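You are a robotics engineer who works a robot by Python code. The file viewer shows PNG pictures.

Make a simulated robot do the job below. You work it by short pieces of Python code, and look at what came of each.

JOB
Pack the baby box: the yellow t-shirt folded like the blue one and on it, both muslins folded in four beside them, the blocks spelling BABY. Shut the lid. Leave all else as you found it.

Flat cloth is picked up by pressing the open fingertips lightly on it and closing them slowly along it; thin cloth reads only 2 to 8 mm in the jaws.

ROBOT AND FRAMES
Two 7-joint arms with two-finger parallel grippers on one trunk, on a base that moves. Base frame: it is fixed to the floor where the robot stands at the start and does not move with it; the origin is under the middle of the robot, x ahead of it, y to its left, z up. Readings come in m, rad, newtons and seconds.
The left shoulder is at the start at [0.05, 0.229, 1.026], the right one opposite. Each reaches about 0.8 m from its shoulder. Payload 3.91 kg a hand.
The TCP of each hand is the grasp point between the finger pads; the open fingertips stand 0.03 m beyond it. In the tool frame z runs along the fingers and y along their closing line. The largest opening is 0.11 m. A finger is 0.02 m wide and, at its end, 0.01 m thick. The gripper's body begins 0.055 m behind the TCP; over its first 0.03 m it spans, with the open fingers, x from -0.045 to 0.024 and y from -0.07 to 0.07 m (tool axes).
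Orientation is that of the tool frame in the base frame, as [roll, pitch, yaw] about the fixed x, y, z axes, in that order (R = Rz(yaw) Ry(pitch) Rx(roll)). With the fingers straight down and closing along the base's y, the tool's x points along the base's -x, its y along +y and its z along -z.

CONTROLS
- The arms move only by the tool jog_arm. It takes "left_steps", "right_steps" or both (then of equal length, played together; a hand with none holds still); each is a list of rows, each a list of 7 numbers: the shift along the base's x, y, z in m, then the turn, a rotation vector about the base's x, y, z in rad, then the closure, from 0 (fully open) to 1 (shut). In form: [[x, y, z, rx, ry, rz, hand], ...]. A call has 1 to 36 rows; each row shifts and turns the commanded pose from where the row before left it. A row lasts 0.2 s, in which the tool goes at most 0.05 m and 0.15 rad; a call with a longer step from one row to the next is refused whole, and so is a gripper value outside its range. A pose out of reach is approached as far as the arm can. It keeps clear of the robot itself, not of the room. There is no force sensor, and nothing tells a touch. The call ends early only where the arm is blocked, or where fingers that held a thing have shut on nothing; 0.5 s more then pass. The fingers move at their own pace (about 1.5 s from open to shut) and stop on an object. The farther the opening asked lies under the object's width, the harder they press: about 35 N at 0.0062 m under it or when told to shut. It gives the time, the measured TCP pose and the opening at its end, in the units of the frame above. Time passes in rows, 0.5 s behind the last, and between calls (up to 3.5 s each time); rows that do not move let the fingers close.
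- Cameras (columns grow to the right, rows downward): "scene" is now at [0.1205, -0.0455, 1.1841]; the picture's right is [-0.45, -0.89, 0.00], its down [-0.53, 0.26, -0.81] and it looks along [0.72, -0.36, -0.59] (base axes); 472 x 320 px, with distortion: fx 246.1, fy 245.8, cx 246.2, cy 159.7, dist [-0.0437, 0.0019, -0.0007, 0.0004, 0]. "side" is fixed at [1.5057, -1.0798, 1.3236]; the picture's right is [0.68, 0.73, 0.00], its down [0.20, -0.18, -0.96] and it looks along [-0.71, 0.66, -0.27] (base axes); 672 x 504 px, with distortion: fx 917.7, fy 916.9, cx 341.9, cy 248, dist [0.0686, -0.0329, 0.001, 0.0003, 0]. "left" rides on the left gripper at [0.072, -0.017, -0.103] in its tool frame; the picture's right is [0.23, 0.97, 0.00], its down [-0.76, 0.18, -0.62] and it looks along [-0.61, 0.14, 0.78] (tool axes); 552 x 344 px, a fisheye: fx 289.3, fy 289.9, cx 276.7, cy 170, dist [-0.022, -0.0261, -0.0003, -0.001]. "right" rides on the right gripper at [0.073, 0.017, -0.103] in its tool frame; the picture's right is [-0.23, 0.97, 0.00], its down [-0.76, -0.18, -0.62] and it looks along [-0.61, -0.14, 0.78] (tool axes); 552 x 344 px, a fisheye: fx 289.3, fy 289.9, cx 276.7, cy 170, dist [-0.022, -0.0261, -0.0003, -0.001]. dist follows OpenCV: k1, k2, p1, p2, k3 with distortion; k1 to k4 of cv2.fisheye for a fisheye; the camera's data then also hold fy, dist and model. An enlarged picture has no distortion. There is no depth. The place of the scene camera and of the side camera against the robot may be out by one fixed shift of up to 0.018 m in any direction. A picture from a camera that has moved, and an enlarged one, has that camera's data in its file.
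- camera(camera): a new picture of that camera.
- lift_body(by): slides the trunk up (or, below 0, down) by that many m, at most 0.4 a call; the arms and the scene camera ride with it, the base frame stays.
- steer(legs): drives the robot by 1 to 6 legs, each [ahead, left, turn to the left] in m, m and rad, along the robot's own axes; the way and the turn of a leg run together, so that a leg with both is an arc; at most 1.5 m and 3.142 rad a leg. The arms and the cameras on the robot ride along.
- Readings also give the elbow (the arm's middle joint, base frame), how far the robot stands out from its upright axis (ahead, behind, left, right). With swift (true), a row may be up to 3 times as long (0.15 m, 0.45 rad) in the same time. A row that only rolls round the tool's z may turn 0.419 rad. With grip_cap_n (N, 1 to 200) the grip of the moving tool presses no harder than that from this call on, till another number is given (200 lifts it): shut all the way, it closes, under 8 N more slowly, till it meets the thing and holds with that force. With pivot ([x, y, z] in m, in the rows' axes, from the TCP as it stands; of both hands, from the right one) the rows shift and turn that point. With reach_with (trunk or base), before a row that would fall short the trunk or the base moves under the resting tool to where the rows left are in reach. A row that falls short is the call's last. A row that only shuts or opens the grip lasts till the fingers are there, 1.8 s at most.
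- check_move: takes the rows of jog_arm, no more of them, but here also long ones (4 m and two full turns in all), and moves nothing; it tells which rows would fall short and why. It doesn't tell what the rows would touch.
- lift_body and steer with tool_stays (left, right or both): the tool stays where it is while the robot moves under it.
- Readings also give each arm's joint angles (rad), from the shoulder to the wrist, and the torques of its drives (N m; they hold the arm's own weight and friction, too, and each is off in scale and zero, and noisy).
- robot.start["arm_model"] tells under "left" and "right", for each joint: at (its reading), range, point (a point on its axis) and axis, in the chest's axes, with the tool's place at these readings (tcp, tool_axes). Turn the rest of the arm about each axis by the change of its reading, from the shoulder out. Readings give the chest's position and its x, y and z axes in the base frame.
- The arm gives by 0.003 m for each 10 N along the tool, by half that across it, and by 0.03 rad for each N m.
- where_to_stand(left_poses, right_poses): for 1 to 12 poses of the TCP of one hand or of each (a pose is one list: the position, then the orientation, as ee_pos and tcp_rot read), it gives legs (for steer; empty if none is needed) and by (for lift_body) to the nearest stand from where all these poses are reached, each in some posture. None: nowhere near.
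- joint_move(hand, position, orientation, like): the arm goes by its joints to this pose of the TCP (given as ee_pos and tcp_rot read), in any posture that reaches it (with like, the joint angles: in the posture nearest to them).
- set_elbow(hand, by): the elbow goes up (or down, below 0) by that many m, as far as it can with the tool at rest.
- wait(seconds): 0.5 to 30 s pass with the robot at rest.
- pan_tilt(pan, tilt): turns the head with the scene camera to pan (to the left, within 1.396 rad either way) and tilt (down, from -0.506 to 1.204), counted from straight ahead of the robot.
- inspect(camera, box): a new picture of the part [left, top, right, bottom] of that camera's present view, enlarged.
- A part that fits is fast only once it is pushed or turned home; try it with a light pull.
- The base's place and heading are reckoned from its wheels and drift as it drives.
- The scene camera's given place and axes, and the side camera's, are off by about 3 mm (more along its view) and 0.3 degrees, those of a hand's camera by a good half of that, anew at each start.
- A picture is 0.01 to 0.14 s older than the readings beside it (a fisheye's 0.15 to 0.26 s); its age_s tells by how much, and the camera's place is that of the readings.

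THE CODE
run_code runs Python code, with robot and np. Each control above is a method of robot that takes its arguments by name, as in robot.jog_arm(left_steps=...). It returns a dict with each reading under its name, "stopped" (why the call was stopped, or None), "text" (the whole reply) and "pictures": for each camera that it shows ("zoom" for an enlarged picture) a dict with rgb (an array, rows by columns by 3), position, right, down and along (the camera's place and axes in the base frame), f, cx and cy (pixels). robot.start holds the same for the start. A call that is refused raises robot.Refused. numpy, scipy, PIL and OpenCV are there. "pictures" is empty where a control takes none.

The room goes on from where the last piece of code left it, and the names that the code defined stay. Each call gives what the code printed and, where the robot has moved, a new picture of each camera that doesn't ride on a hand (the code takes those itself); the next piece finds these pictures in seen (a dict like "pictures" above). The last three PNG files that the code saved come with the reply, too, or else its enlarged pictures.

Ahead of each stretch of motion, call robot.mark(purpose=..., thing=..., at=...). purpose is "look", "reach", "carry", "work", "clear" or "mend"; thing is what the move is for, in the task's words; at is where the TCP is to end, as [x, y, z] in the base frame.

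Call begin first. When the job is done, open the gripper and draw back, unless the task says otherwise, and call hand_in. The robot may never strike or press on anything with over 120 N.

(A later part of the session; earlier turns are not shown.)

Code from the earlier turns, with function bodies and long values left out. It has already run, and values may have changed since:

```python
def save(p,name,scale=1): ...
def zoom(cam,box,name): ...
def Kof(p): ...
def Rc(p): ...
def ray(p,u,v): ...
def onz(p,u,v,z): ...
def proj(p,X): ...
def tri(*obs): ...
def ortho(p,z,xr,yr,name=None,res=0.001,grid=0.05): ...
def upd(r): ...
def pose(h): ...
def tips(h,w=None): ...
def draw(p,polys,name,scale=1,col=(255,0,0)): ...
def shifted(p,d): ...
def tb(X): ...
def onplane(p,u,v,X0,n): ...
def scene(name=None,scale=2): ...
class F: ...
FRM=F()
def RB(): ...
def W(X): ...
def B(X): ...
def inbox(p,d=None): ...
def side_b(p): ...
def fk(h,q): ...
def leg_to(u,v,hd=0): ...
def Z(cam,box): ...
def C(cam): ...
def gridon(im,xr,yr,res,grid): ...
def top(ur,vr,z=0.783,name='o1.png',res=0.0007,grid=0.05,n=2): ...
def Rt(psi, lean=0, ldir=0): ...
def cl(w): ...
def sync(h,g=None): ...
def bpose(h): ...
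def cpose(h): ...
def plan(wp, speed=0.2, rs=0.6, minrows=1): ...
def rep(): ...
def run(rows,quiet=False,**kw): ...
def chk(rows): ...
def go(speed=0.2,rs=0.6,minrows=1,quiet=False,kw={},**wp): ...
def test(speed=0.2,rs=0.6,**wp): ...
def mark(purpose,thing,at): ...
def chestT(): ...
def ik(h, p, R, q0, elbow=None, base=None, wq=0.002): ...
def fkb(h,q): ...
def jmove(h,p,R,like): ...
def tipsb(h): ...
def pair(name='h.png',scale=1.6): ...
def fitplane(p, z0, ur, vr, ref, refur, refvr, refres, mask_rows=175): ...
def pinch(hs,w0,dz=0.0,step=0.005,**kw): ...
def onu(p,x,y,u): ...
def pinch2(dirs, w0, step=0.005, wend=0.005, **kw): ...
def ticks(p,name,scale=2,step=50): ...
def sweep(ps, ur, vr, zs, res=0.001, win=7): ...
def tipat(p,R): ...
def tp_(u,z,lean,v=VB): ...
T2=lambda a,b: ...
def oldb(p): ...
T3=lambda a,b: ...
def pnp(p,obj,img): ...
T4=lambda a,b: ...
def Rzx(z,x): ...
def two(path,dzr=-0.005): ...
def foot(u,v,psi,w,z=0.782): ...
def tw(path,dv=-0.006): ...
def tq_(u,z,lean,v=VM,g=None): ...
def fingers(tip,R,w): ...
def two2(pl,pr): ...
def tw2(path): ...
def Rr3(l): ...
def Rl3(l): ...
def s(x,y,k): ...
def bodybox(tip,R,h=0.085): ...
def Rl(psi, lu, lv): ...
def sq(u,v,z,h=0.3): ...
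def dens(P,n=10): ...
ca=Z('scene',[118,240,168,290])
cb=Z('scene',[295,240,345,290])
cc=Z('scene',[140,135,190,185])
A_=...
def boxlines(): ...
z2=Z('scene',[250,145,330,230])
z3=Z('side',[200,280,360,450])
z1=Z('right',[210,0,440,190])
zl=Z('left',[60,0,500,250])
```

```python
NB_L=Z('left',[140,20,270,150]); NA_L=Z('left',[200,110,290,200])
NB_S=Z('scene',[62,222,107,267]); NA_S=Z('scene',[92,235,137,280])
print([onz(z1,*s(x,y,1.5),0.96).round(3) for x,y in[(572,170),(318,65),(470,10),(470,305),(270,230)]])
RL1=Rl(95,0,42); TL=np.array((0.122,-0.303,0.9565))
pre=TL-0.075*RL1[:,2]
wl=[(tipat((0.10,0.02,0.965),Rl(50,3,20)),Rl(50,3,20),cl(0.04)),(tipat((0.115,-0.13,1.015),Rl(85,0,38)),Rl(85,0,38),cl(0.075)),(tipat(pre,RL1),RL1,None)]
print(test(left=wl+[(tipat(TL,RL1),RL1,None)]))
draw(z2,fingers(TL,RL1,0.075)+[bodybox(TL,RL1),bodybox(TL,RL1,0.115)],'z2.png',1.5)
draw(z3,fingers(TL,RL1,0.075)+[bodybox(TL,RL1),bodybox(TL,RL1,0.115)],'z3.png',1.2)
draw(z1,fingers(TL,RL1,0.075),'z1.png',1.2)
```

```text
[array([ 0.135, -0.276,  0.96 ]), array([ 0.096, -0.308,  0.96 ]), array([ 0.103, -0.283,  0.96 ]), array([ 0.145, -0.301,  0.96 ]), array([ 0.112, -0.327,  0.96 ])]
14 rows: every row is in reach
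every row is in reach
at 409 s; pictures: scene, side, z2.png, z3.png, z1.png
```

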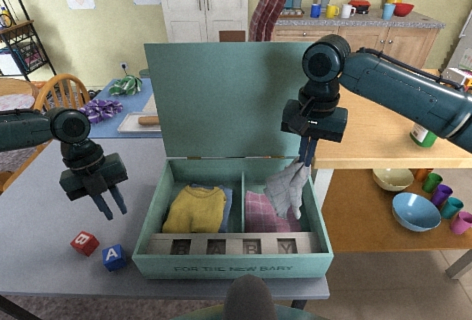

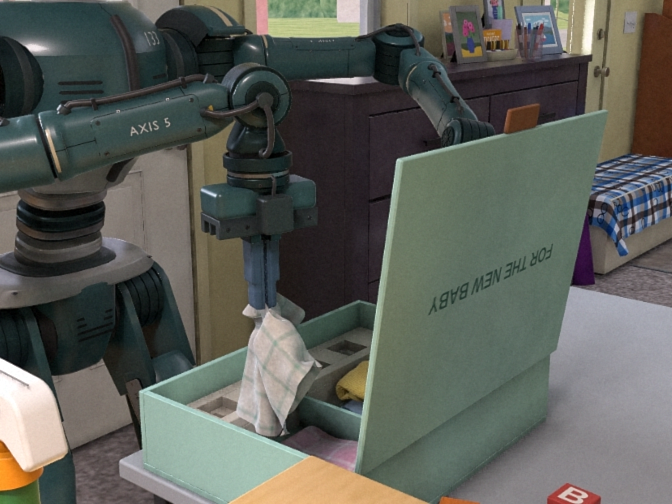

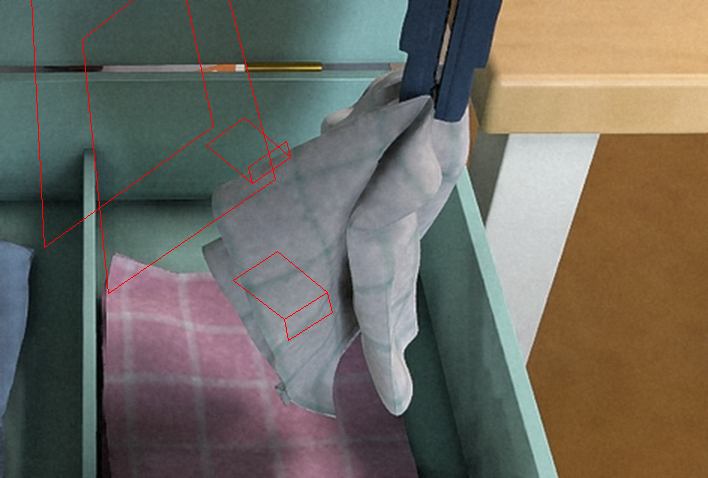

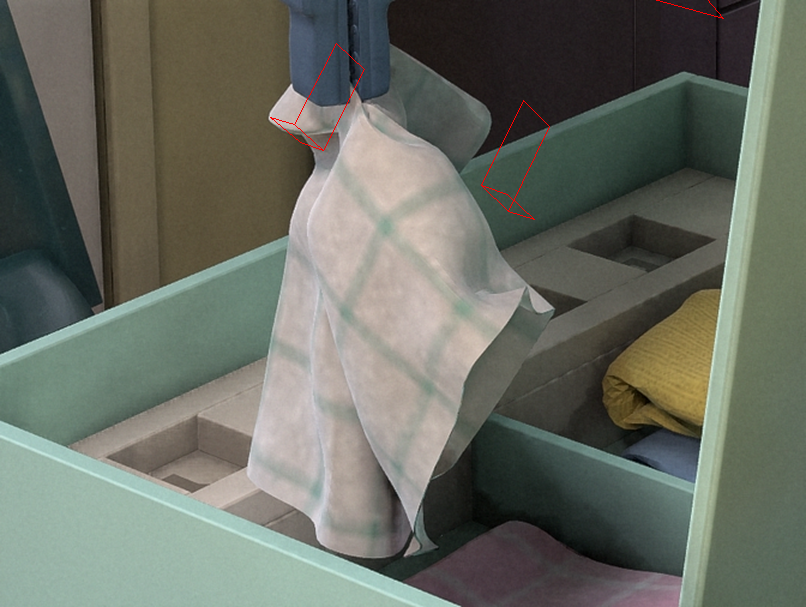

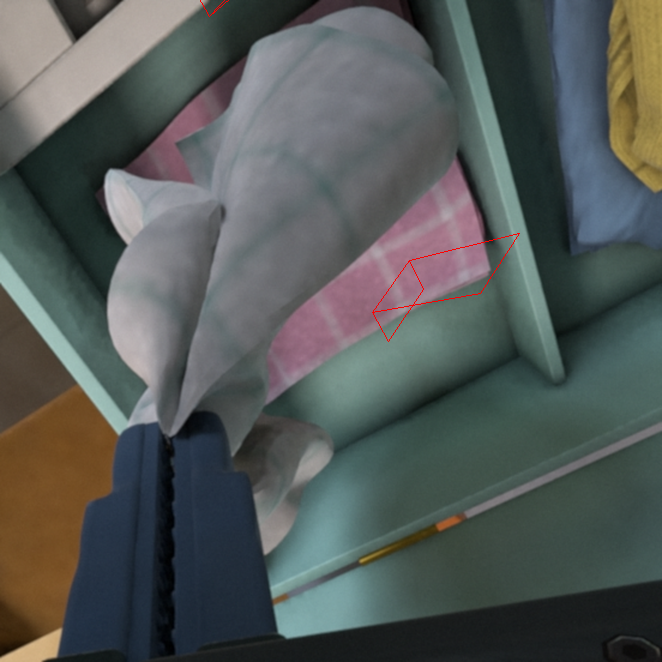

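```python
mark('mend','white muslin: left hand takes the free end of its fold',tipat(TL,RL1))
pre=TL-0.06*RL1[:,2]
wl=[(tipat((0.10,0.02,0.965),Rl(50,3,20)),Rl(50,3,20),cl(0.04)),(tipat((0.115,-0.14,1.015),Rl(85,0,38)),Rl(85,0,38),cl(0.065)),(tipat(pre,RL1),RL1,None)]
go(left=wl,speed=[0.15,0.2,0.15])
z2=Z('scene',[225,110,335,230]); save(z2,'z2.png',2)
z3=Z('side',[170,150,400,450]); save(z3,'z3.png',1.5)
zl=Z('left',[120,0,430,230]); draw(zl,fingers(TL,RL1,0.065),'zl.png',1.3)
```

```text
left at [ 0.1219 -0.242   1.0232] err mm [-0.1  0.8 -0.2] rot 0.001 w 0.0655 elbow [-0.026  0.137  1.237] q [ 1.7   0.54 -1.88  1.66  2.15 -0.7  -0.65] tq [12.42, 0.27, 7.44, -1.7, 0.1, 0.57, -0.27]
right at [ 0.1485 -0.3627  1.0303] err mm [-0.   1.  -0.1] rot 0.000 w 0.0019 elbow [-0.031 -0.597  1.161] q [ 1.39  0.5  -1.26  1.54  1.4  -1.78  1.34] tq [15.14, 1.05, 5.31, 1.86, 0.08, -0.05, 0.09]
at 414 s; pictures: scene, side, z2.png, z3.png, zl.png
```

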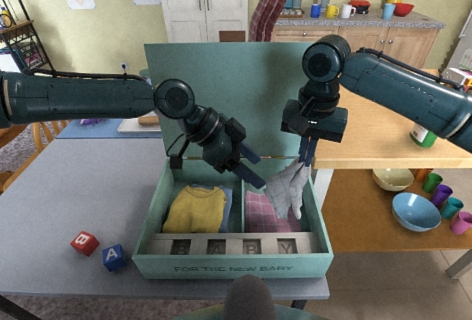

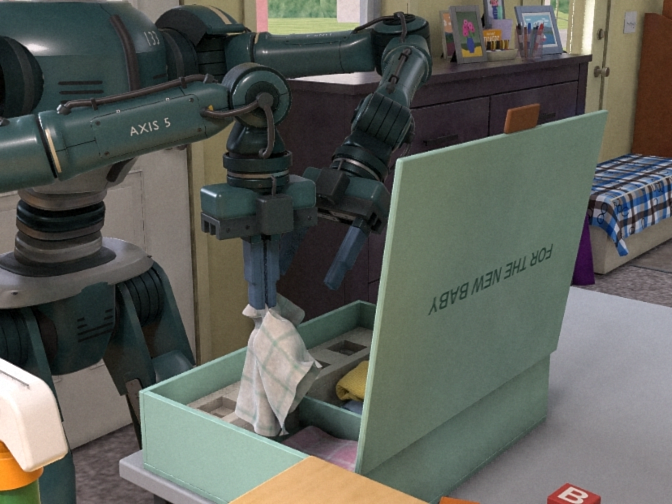

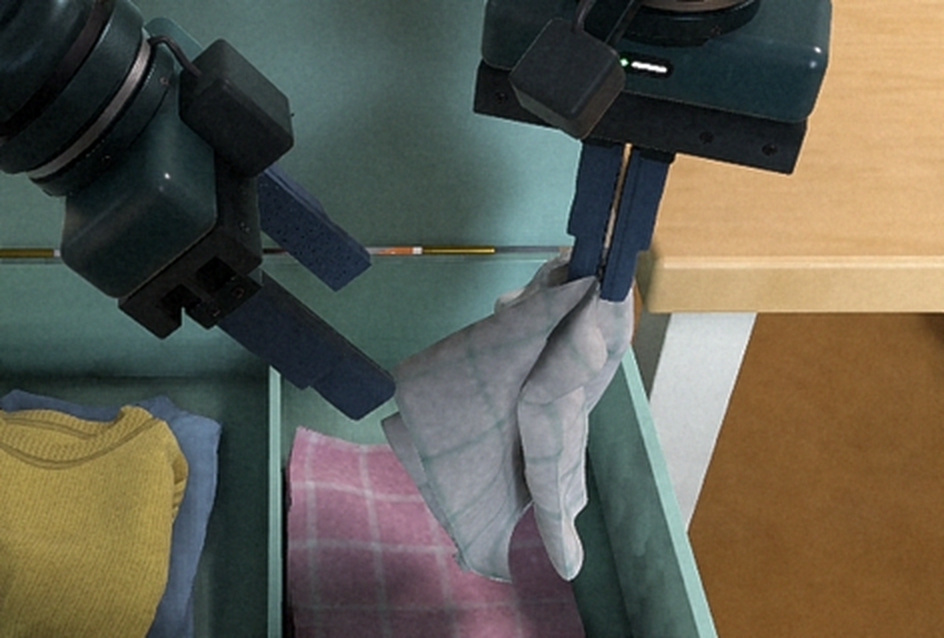

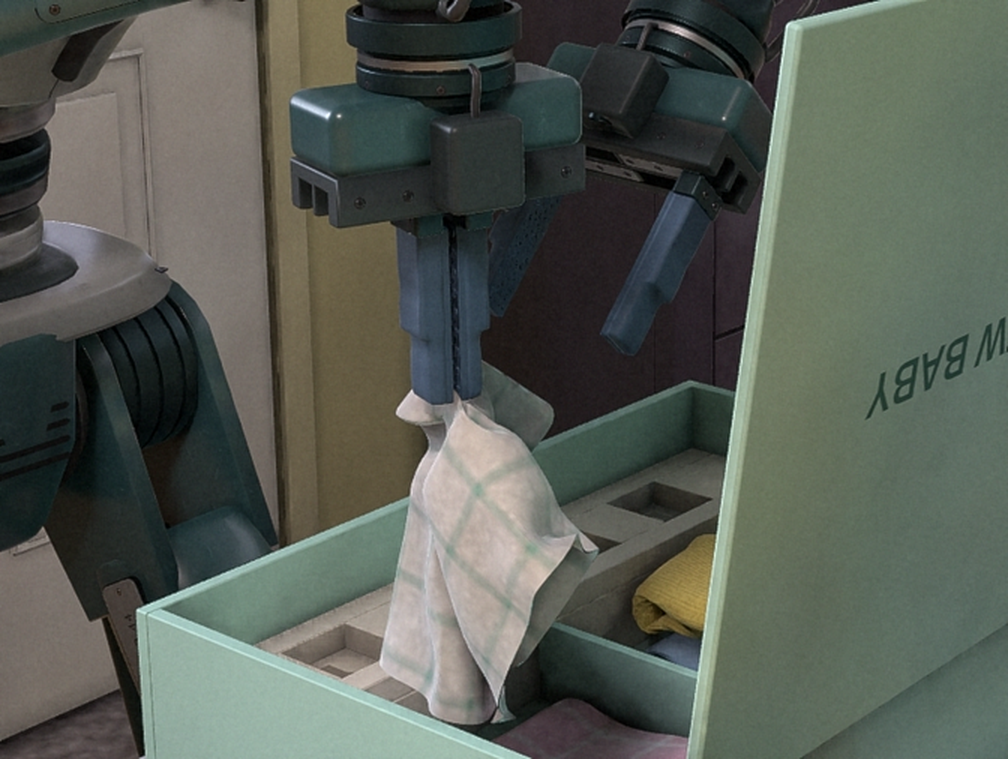

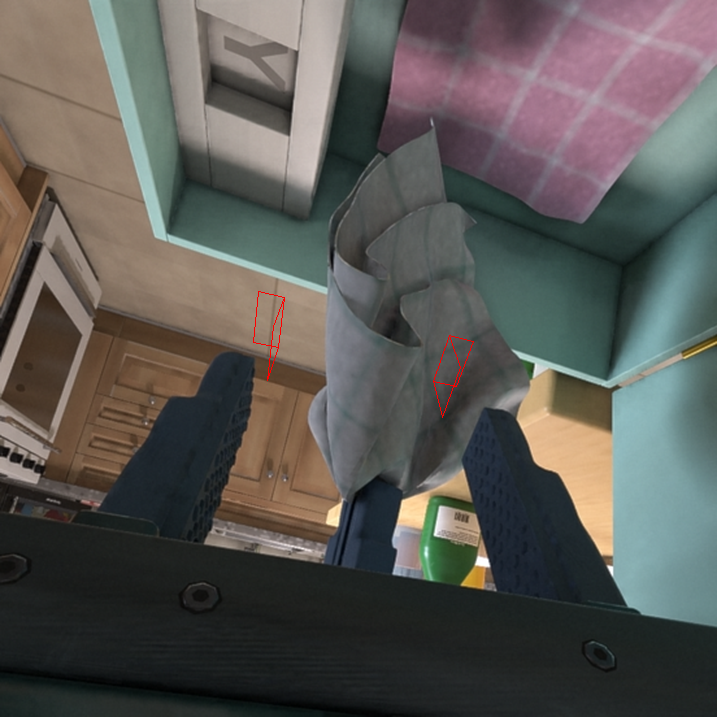

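```python
zl=Z('left',[235,40,350,180]); 
ctr=[TL+RL1@np.array([x,0,z]) for x,z in[(-.01,-.03),(-.01,0),(.01,0),(.01,-.03)]]
draw(zl,[ctr],'zl.png',1.6)
z2=Z('scene',[255,160,310,225]); draw(z2,[ctr],'z2.png',2)
```

```text
at 414 s; pictures: zl.png, z2.png
```

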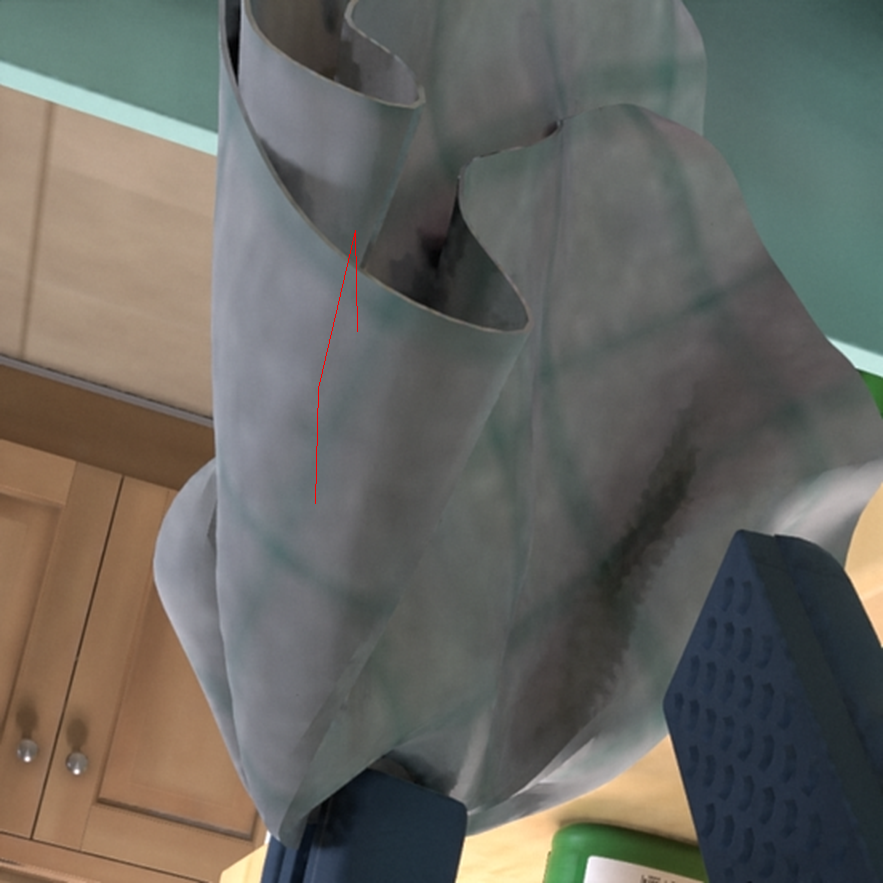

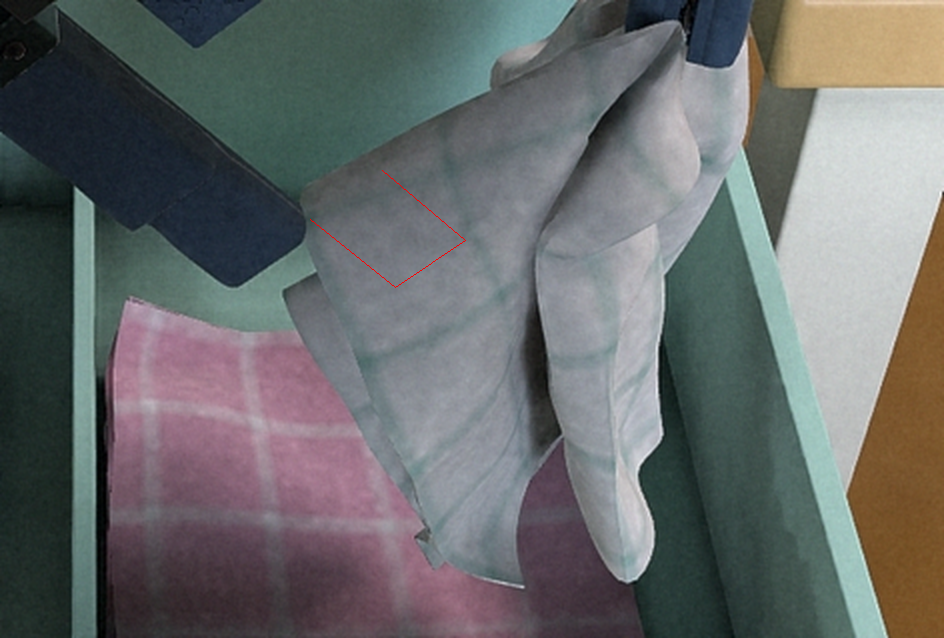

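```python
o_,e1=tri((zl,*s(528,326,1.6)),(z2,*s(305,190,2))); i_,e2=tri((zl,*s(422,103,1.6)),(z2,*s(285,293,2)))
print(o_,e1,i_,e2)
print('in tool axes rel. tip',RL1.T@(o_-TL),RL1.T@(i_-TL),RL1.T@(np.array((0.1355,-0.3535,1.0167))-TL))
```

```text
[ 0.1381 -0.2759  0.9649] [0.0008, 0.0008] [ 0.1216 -0.2711  0.9481] [0.0002, 0.0002]
in tool axes rel. tip [ 0.01306007  0.01730411 -0.02437586] [ 0.02925028  0.00215754 -0.01510285] [-0.07869099  0.006667   -0.01094622]
at 414 s; pictures: none, as the robot has not moved
```

```python
TL=TL+RL1@np.array([0.003,0.003,0.0])
go(left=[(tipat(TL,RL1),RL1,None)],speed=0.07)
go(left=[(None,None,1.0)],minrows=7)
robot.wait(seconds=0.5)
z2=Z('scene',[225,110,335,230]); save(z2,'z2.png',2)
zl=Z('left',[160,0,400,230]); save(zl,'zl.png',1.3)
```

```text
left at [ 0.125  -0.2804  0.9767] err mm [0.3 0.1 0.1] rot 0.004 w 0.0655 elbow [-0.01   0.1    1.213] q [ 1.6   0.4  -1.91  1.56  2.1  -0.61 -0.65] tq [11.98, -0.35, 6.77, -1.98, 0.21, 0.51, -0.25]
right at [ 0.1485 -0.3628  1.0311] err mm [0.  0.9 0.7] rot 0.000 w 0.0019 elbow [-0.032 -0.597  1.163] q [ 1.38  0.5  -1.26  1.54  1.39 -1.78  1.34] tq [14.85, 1.12, 5.28, 1.93, 0.01, 0.0, 0.06]
left at [ 0.1249 -0.2797  0.9763] err mm [ 0.2  0.8 -0.3] rot 0.005 w 0.0029 elbow [-0.009  0.099  1.212] q [ 1.6   0.41 -1.91  1.56  2.1  -0.61 -0.65] tq [12.4, 0.18, 7.11, -1.76, 0.12, 0.43, -0.14]
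right at [ 0.1488 -0.3628  1.0303] err mm [ 0.2  1.  -0.1] rot 0.000 w 0.0019 elbow [-0.032 -0.597  1.163] q [ 1.38  0.5  -1.26  1.54  1.39 -1.78  1.34] tq [15.87, 0.91, 5.68, 2.01, 0.03, -0.07, 0.14]
at 419 s; pictures: scene, side, z2.png, zl.png
```

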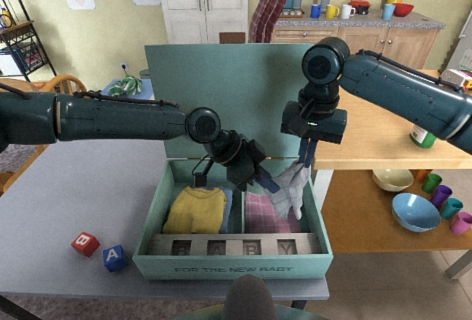

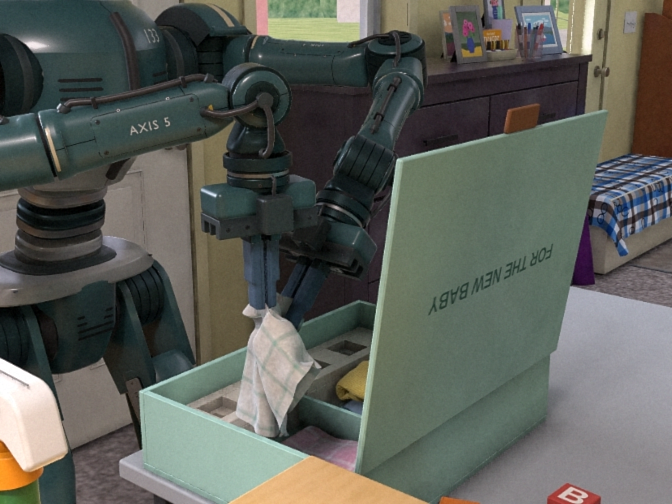

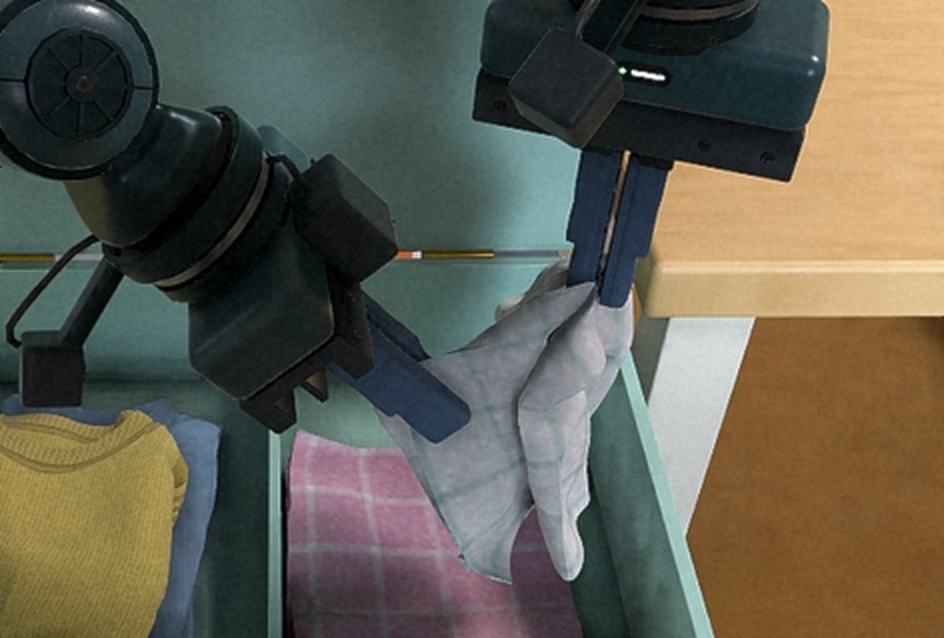

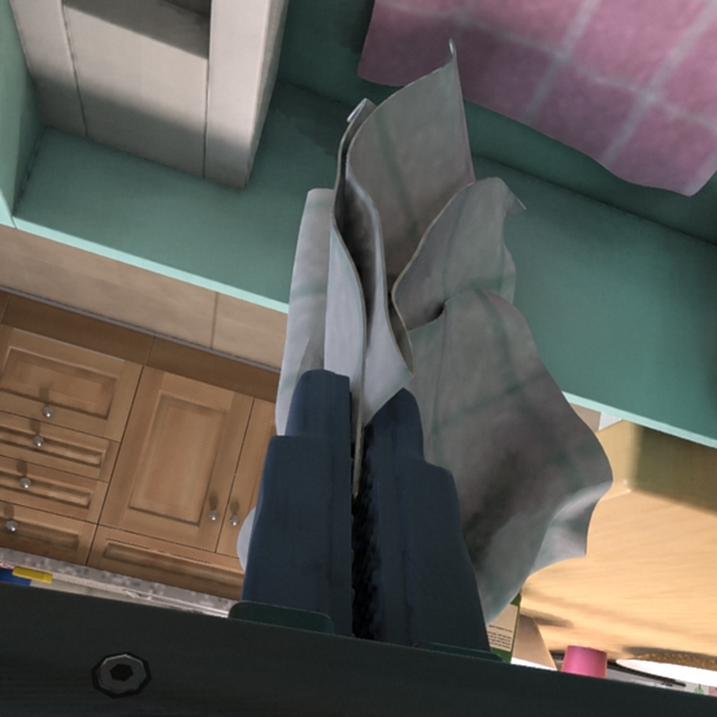

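```python
sync('right')
mark('mend','white muslin: let the corner spring out, turn for the right end of the fold',tipat((0.135,-0.41,1.06),Rt(265)))
p0=np.array((0.1485,-0.3637,1.0004))
go(right=[(tipat(p0+[-0.003,-0.008,0.002],Rt(160)),Rt(160),cl(0.03))],minrows=4)
wr=[(tipat((0.143,-0.385,1.05),Rt(175)),Rt(175),cl(0.045)),(tipat((0.135,-0.41,1.06),Rl(265,0,-5)),Rl(265,0,-5),cl(0.07))]
go(right=wr,speed=0.1,rs=0.7)
z2=Z('scene',[235,120,345,240]); save(z2,'z2.png',2)
z3=Z('side',[150,250,360,470]); save(z3,'z3.png',1.5)
z1=Z('right',[120,0,430,230]); save(z1,'z1.png',1.5)
```

```text
left at [ 0.1248 -0.2797  0.9762] err mm [ 0.1  0.8 -0.4] rot 0.005 w 0.0029 elbow [-0.009  0.099  1.212] q [ 1.6   0.41 -1.91  1.56  2.1  -0.61 -0.65] tq [12.64, -0.15, 7.44, -1.68, 0.19, 0.46, -0.16]
right at [ 0.1453 -0.3719  1.0325] err mm [-0.2 -0.2  0.1] rot 0.005 w 0.0295 elbow [-0.036 -0.605  1.163] q [ 1.38  0.53 -1.26  1.57  1.4  -1.78  1.33] tq [15.36, 0.88, 5.34, 1.72, -0.01, -0.01, 0.06]
left at [ 0.1249 -0.2797  0.9762] err mm [ 0.2  0.8 -0.4] rot 0.005 w 0.0029 elbow [-0.009  0.1    1.211] q [ 1.61  0.41 -1.91  1.56  2.1  -0.62 -0.64] tq [12.9, 0.14, 7.82, -1.5, 0.15, 0.47, -0.18]
right at [ 0.1352 -0.4127  1.0898] err mm [ 0.2 -0.1 -0.1] rot 0.001 w 0.0703 elbow [-0.056 -0.645  1.193] q [ 1.49  0.68 -1.23  1.62  1.58 -1.8  -0.56] tq [14.66, 1.45, 5.68, 1.69, -0.03, 0.02, 0.03]
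at 423 s; pictures: scene, side, z2.png, z3.png, z1.png
```

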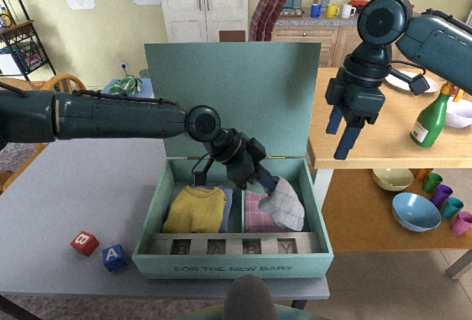

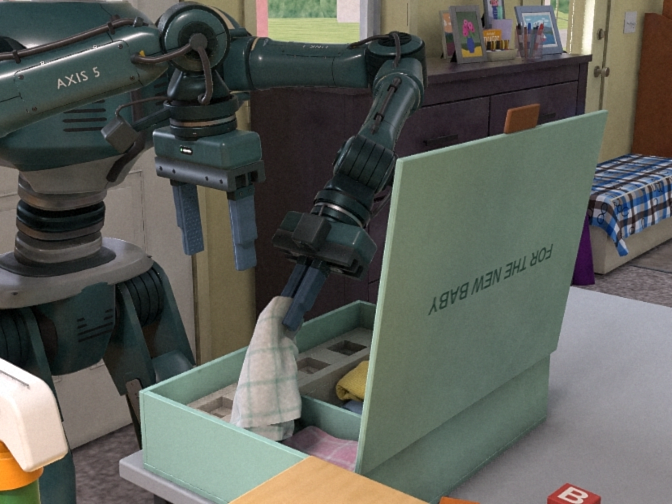

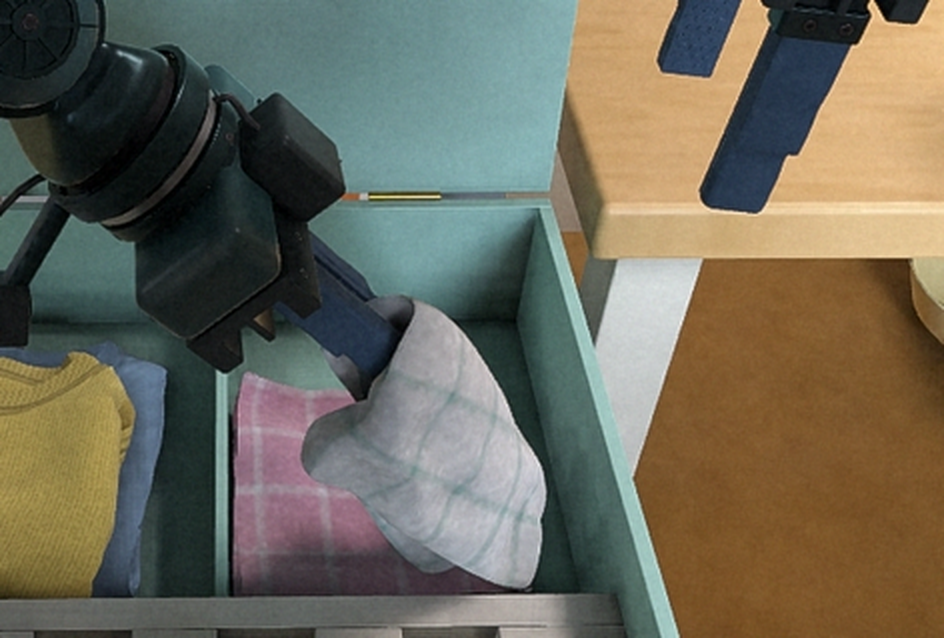

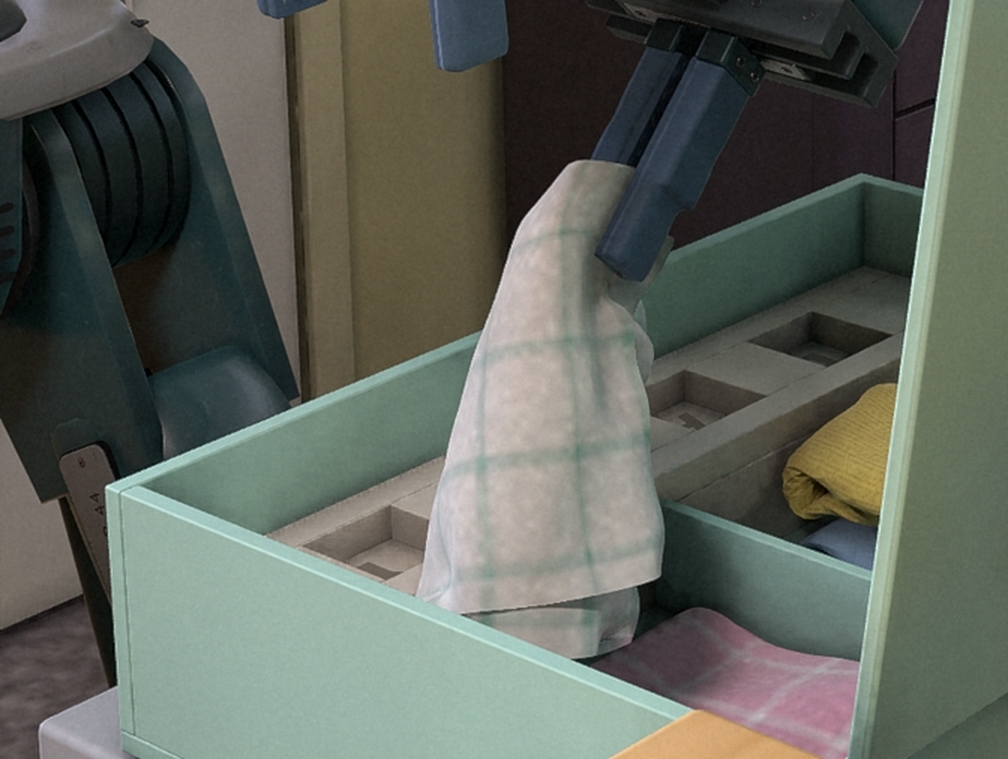

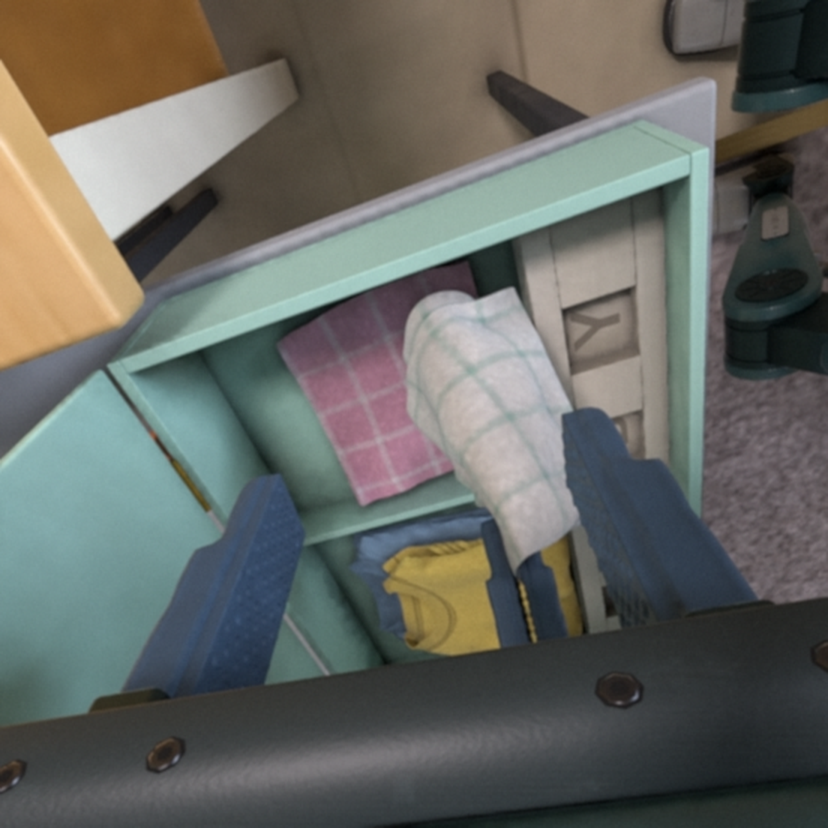

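```python
z2=Z('scene',[250,165,315,240]); save(z2,'z2.png',2)
zl=Z('left',[130,0,400,200]); save(zl,'zl.png',1.6)
z1=Z('right',[255,60,365,180]); save(z1,'z1.png',1.5)
```

```text
at 423 s; pictures: z2.png, zl.png, z1.png
```

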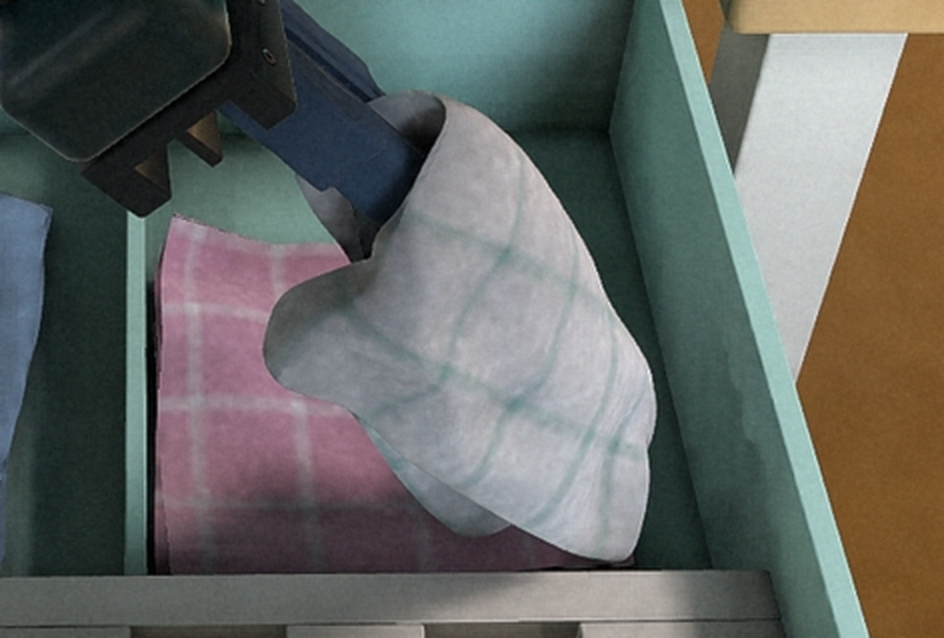

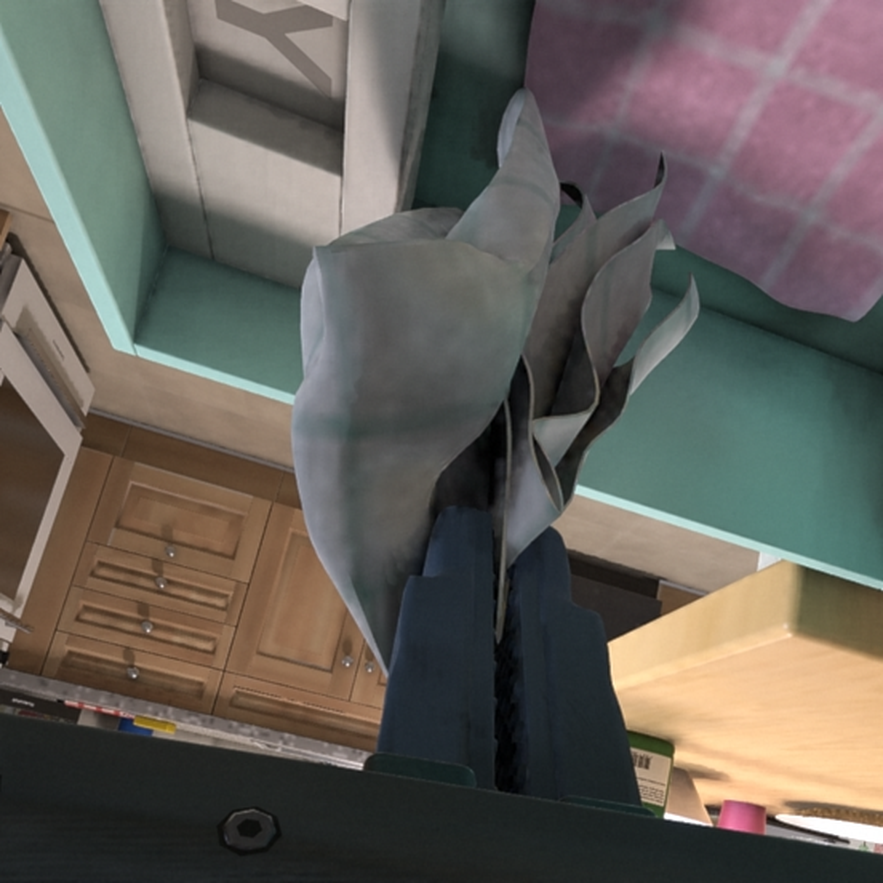

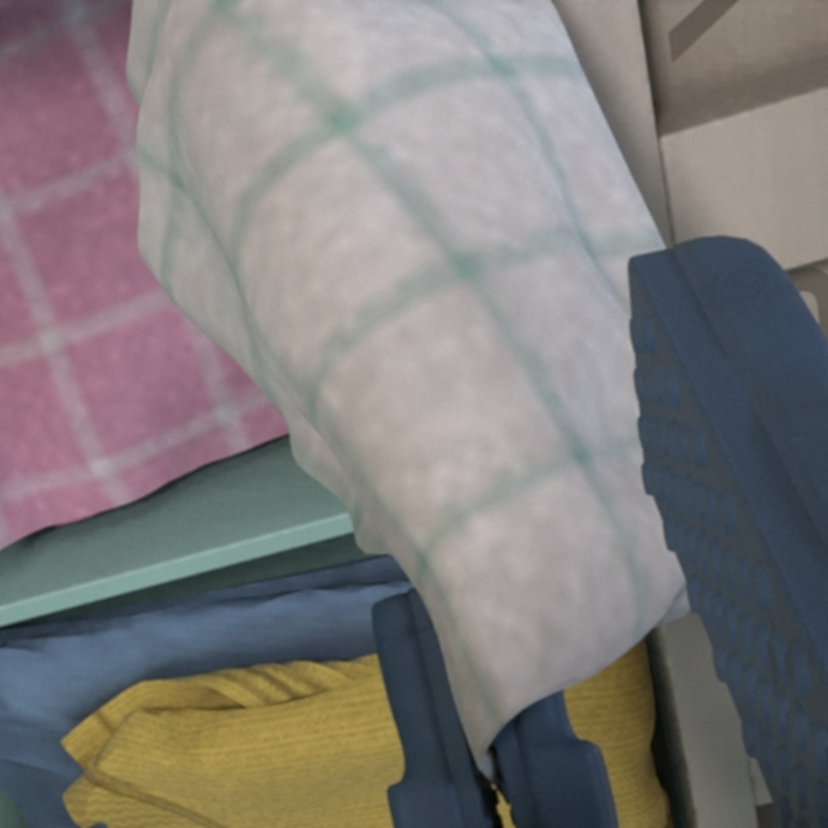

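```python
for xy in [(265,355),(280,385),(285,295),(375,258),(350,412)]:
    print(xy,'corner',tri((z2,*s(*xy,2)),(zl,*s(315,248,1.6))),' bend',tri((z2,*s(*xy,2)),(zl,*s(295,410,1.6))), 'notch',tri((z2,*s(*xy,2)),(zl,*s(450,240,1.6))))
print('top',tri((z2,*s(445,110,2)),(zl,*s(388,675,1.6))))
print('bottom pair corner',tri((z2,*s(475,535,2)),(zl,*s(525,90,1.6))))
print('top pair corner',tri((z2,*s(625,562,2)),(zl,*s(430,208,1.6))))
print(zl['position'],z2['position'])
```

```text
(265, 355) corner (array([ 0.0848, -0.2572,  0.9323]), [0.0021, 0.0021])  bend (array([ 0.0814, -0.2599,  0.949 ]), [0.0063, 0.0063]) notch (array([ 0.1004, -0.2602,  0.9174]), [0.0016, 0.0016])
(280, 385) corner (array([ 0.0822, -0.2621,  0.9265]), [0.0001, 0.0001])  bend (array([ 0.0786, -0.2646,  0.9448]), [0.0089, 0.0089]) notch (array([ 0.0986, -0.2654,  0.9106]), [0.0041, 0.0041])
(285, 295) corner (array([ 0.0902, -0.2582,  0.939 ]), [0.0097, 0.0097])  bend (array([ 0.0869, -0.262 ,  0.954 ]), [0.0013, 0.0013]) notch (array([ 0.1057, -0.2616,  0.9241]), [0.0065, 0.0065])
(375, 258) corner (array([ 0.0936, -0.2758,  0.9362]), [0.0198, 0.0198])  bend (array([ 0.0902, -0.2811,  0.9516]), [0.0099, 0.0099]) notch (array([ 0.1117, -0.281 ,  0.9183]), [0.0165, 0.0165])
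(350, 412) corner (array([ 0.0803, -0.2794,  0.9152]), [0.0016, 0.0016])  bend (array([ 0.0762, -0.2819,  0.9364]), [0.0086, 0.0086]) notch (array([ 0.0994, -0.2842,  0.8959]), [0.0029, 0.0029])
top (array([ 0.114 , -0.3017,  0.9848]), [0.0053, 0.0053])
bottom pair corner (array([ 0.1112, -0.3257,  0.8131]), [0.0008, 0.0008])
top pair corner (array([ 0.0938, -0.3655,  0.8239]), [0.0017, 0.0017])
[ 0.101828   -0.15776922  1.0048    ] [-0.23895255 -0.2297358   1.35223483]
at 423 s; pictures: none, as the robot has not moved
```

```python
RL2=Rl(100,0,-10); TL2=np.array((0.14,-0.225,1.035))
wl=[(tipat((0.132,-0.27,1.0),Rl(97,0,25)),Rl(97,0,25),None),(tipat(TL2,RL2),RL2,None)]
t=test(left=wl)
mark('mend','white muslin: let it hang open',tipat(TL2,RL2))
if 'every row' in t:
    go(left=wl,speed=0.1,rs=0.5); robot.wait(seconds=0.7)
z2=Z('scene',[205,120,315,235]); save(z2,'z2.png',2)
z3=Z('side',[230,220,400,450]); save(z3,'z3.png',1.5)
z1=Z('right',[220,60,430,260]); save(z1,'z1.png',1.5)
```

```text
8 rows: every row is in reach
left at [ 0.1407 -0.2297  1.0645] err mm [ 0.7  0.5 -0. ] rot 0.004 w 0.0029 elbow [-0.021 -0.023  1.335] q [ 2.04 -0.   -2.13  1.27  2.12 -1.4  -0.34] tq [13.04, 2.73, 5.26, -3.91, -0.28, -0.08, -0.18]
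right at [ 0.1352 -0.413   1.0897] err mm [ 0.2 -0.4 -0.2] rot 0.001 w 0.0703 elbow [-0.057 -0.645  1.193] q [ 1.49  0.68 -1.23  1.62  1.58 -1.8  -0.56] tq [14.35, 1.47, 5.32, 1.15, 0.09, -0.01, 0.05]
at 427 s; pictures: scene, side, z2.png, z3.png, z1.png
```

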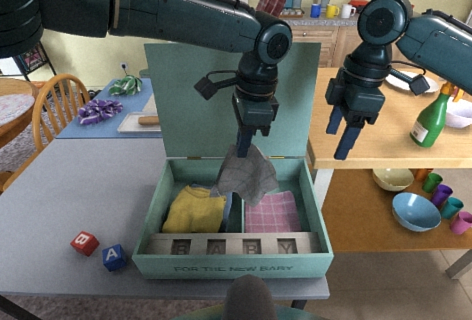

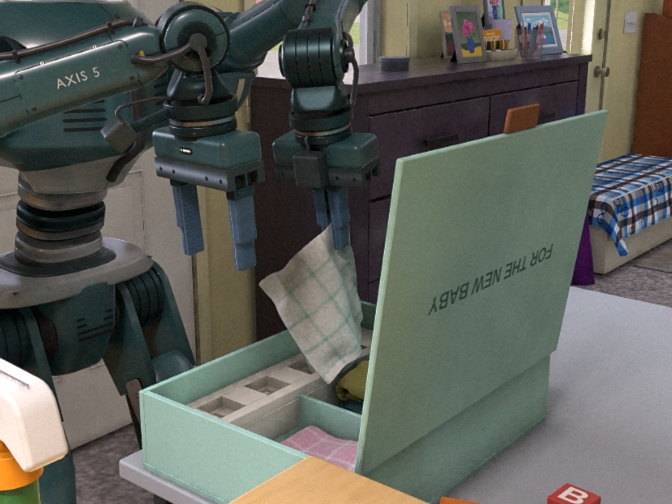

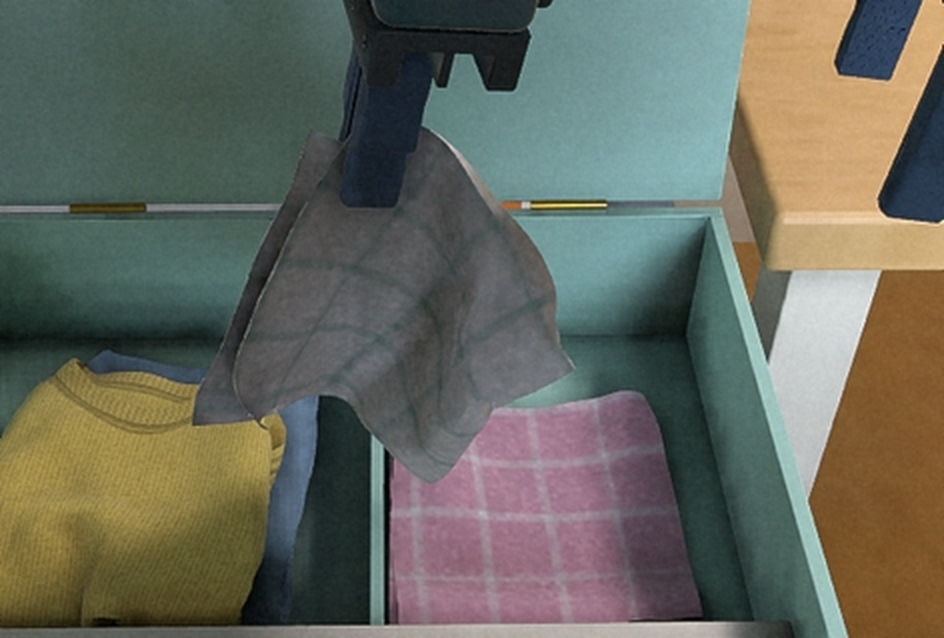

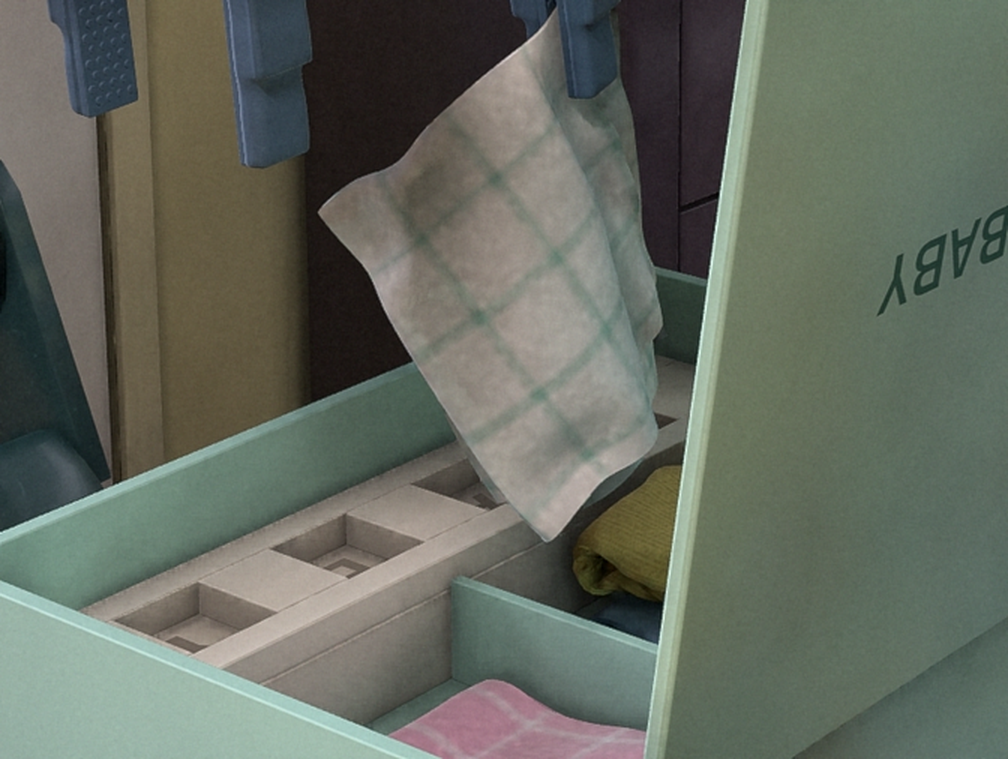

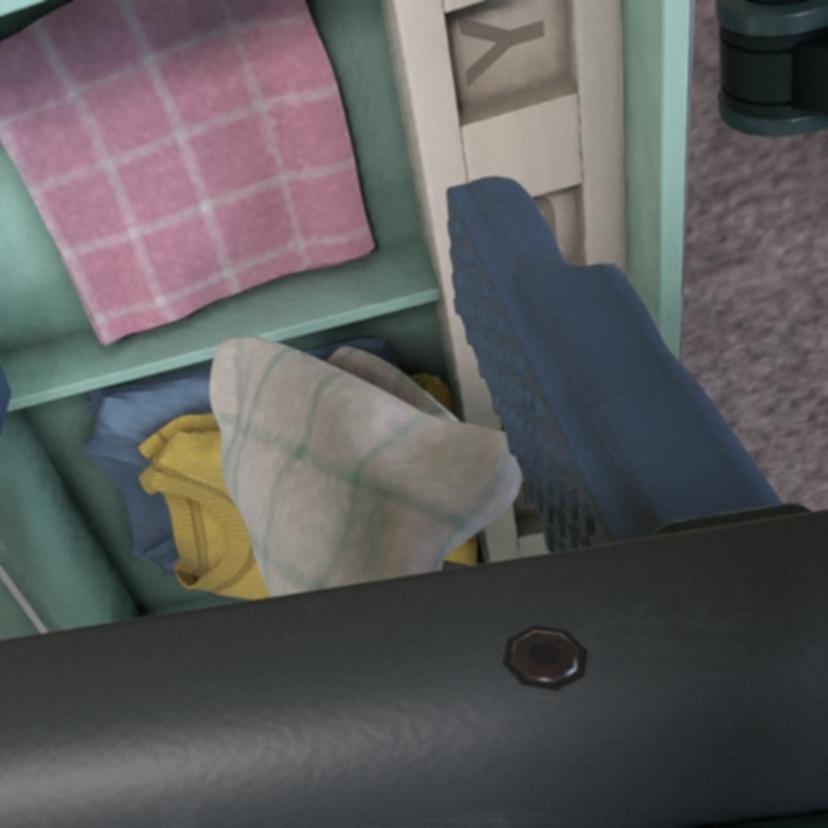

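```python
cn,e=tri((z2,*s(573,370,2)),(z3,*s(320,211,1.5))); print('corner',cn,e, tri((z3,*s(320,211,1.5)),(z1,*s(505,435,1.5))))
fr,e=tri((z3,*s(548,541,1.5)),(z1,*s(232,340,1.5))); print('far right top pair',fr,e)
print('bottom pair',tri((z2,*s(432,482,2)),(z1,*s(345,348,1.5))))
print('fold mid',tri((z2,*s(555,290,2)),(z3,*s(425,130,1.5))), tri((z2,*s(558,320,2)),(z3,*s(400,160,1.5))))
print('fold top',tri((z2,*s(440,135,2)),(z3,*s(545,25,1.5))))
print('cross1',tri((z3,*s(480,318,1.5)),(z1,*s(355,478,1.5))),'cross2',tri((z3,*s(540,395,1.5)),(z1,*s(297,455,1.5))),'cross0',tri((z3,*s(420,243,1.5)),(z1,*s(445,525,1.5))))
print('edge pt',tri((z3,*s(372,278,1.5)),(z1,*s(440,418,1.5))),tri((z3,*s(415,358,1.5)),(z1,*s(415,412,1.5))))
zl=Z('left',[130,0,420,230]); save(zl,'zl.png',1.6)
```

```text
corner [ 0.0845 -0.2953  0.9979] [0.0002, 0.0002] (array([ 0.087 , -0.3005,  0.9979]), [0.0027, 0.0027])
far right top pair [ 0.1657 -0.273   0.8866] [0.0029, 0.0029]
bottom pair (array([ 0.1262, -0.2503,  0.8786]), [0.002, 0.002])
fold mid (array([ 0.1097, -0.282 ,  1.0234]), [0.0108, 0.0108]) (array([ 0.1026, -0.2845,  1.0132]), [0.0087, 0.0087])
fold top (array([ 0.1425, -0.2467,  1.0617]), [0.004, 0.004])
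cross1 (array([ 0.1298, -0.2628,  0.9597]), [0.0, 0.0]) cross2 (array([ 0.1491, -0.2536,  0.9327]), [0.0001, 0.0001]) cross0 (array([ 0.1051, -0.2633,  0.9846]), [0.0029, 0.0029])
edge pt (array([ 0.101 , -0.2897,  0.9737]), [0.0025, 0.0025]) (array([ 0.1055, -0.2692,  0.9416]), [0.001, 0.001])
at 427 s; pictures: zl.png
```

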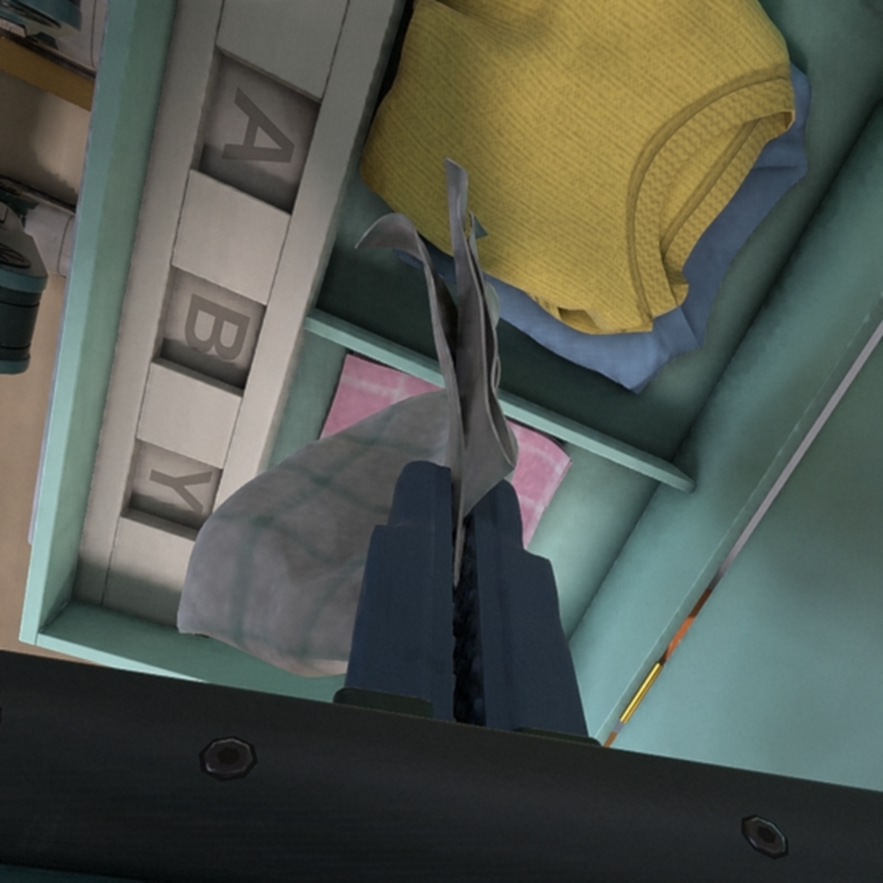

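```python
from scipy.spatial import cKDTree
def boxpts(x,y,z,d=0.005):
    g=np.stack(np.meshgrid(*[np.linspace(a,b,max(2,int((b-a)/d)+1)) for a,b in(x,y,z)],indexing='ij'),-1)
    m=np.ones(g.shape[:3],bool); m[1:-1,1:-1,1:-1]=False; return g[m]
def handpts(h,tip,R,w=0.0,fing=True):
    sy=-0.017 if h=='left' else 0.017
    P=[boxpts((-.026,.026),(-.072,.072),(-.14,-.085)),boxpts((-.046,-.024),(-.022,.022),(-.135,-.085)),boxpts((.052,.103),(sy-.024,sy+.024),(-.17,-.115))]
    a=np.linspace(0,2*np.pi,40); P+= [np.c_[.043*np.cos(a),.043*np.sin(a),np.full(40,-z)] for z in np.arange(.14,.27,.005)]
    if fing:
        for sg in(-1,1):
            for t,zr in((.012,(-.03,0)),(.018,(-.085,-.03))):
                P.append(boxpts((-.011,.011),tuple(sorted((sg*w/2,sg*(w/2+t)))),zr))
    return np.concatenate(P)@R.T+np.array(tip)
def gap(tl,RL,tr,RR,wl=0,wr=0): return round(float(cKDTree(handpts('left',tl,RL,wl)).query(handpts('right',tr,RR,wr))[0].min()),4)
TR=np.array((0.107,-0.277,0.990))
for ps,ln in[(220,35),(220,42),(225,42),(230,42),(225,48)]:
    print(ps,ln,gap(TL2,RL2,TR,Rt(ps,ln,ps),0,0.05))
RR1=Rt(225,43,225)
ctr=lambda T,R:[T+R@np.array([x,0,z]) for x,z in[(-.01,-.03),(-.01,0),(.01,0),(.01,-.03)]]
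draw(z2,[ctr(TR,RR1)]+fingers(TR,RR1,0.05),'z2.png',2)
draw(z3,[ctr(TR,RR1)],'z3.png',1.3)
draw(z1,[ctr(TR,RR1)]+fingers(TR,RR1,0.05),'z1.png',1.3)
```

```text
220 35 0.003
220 42 0.0167
225 42 0.0181
230 42 0.0199
225 48 0.0288
at 427 s; pictures: z2.png, z3.png, z1.png
```

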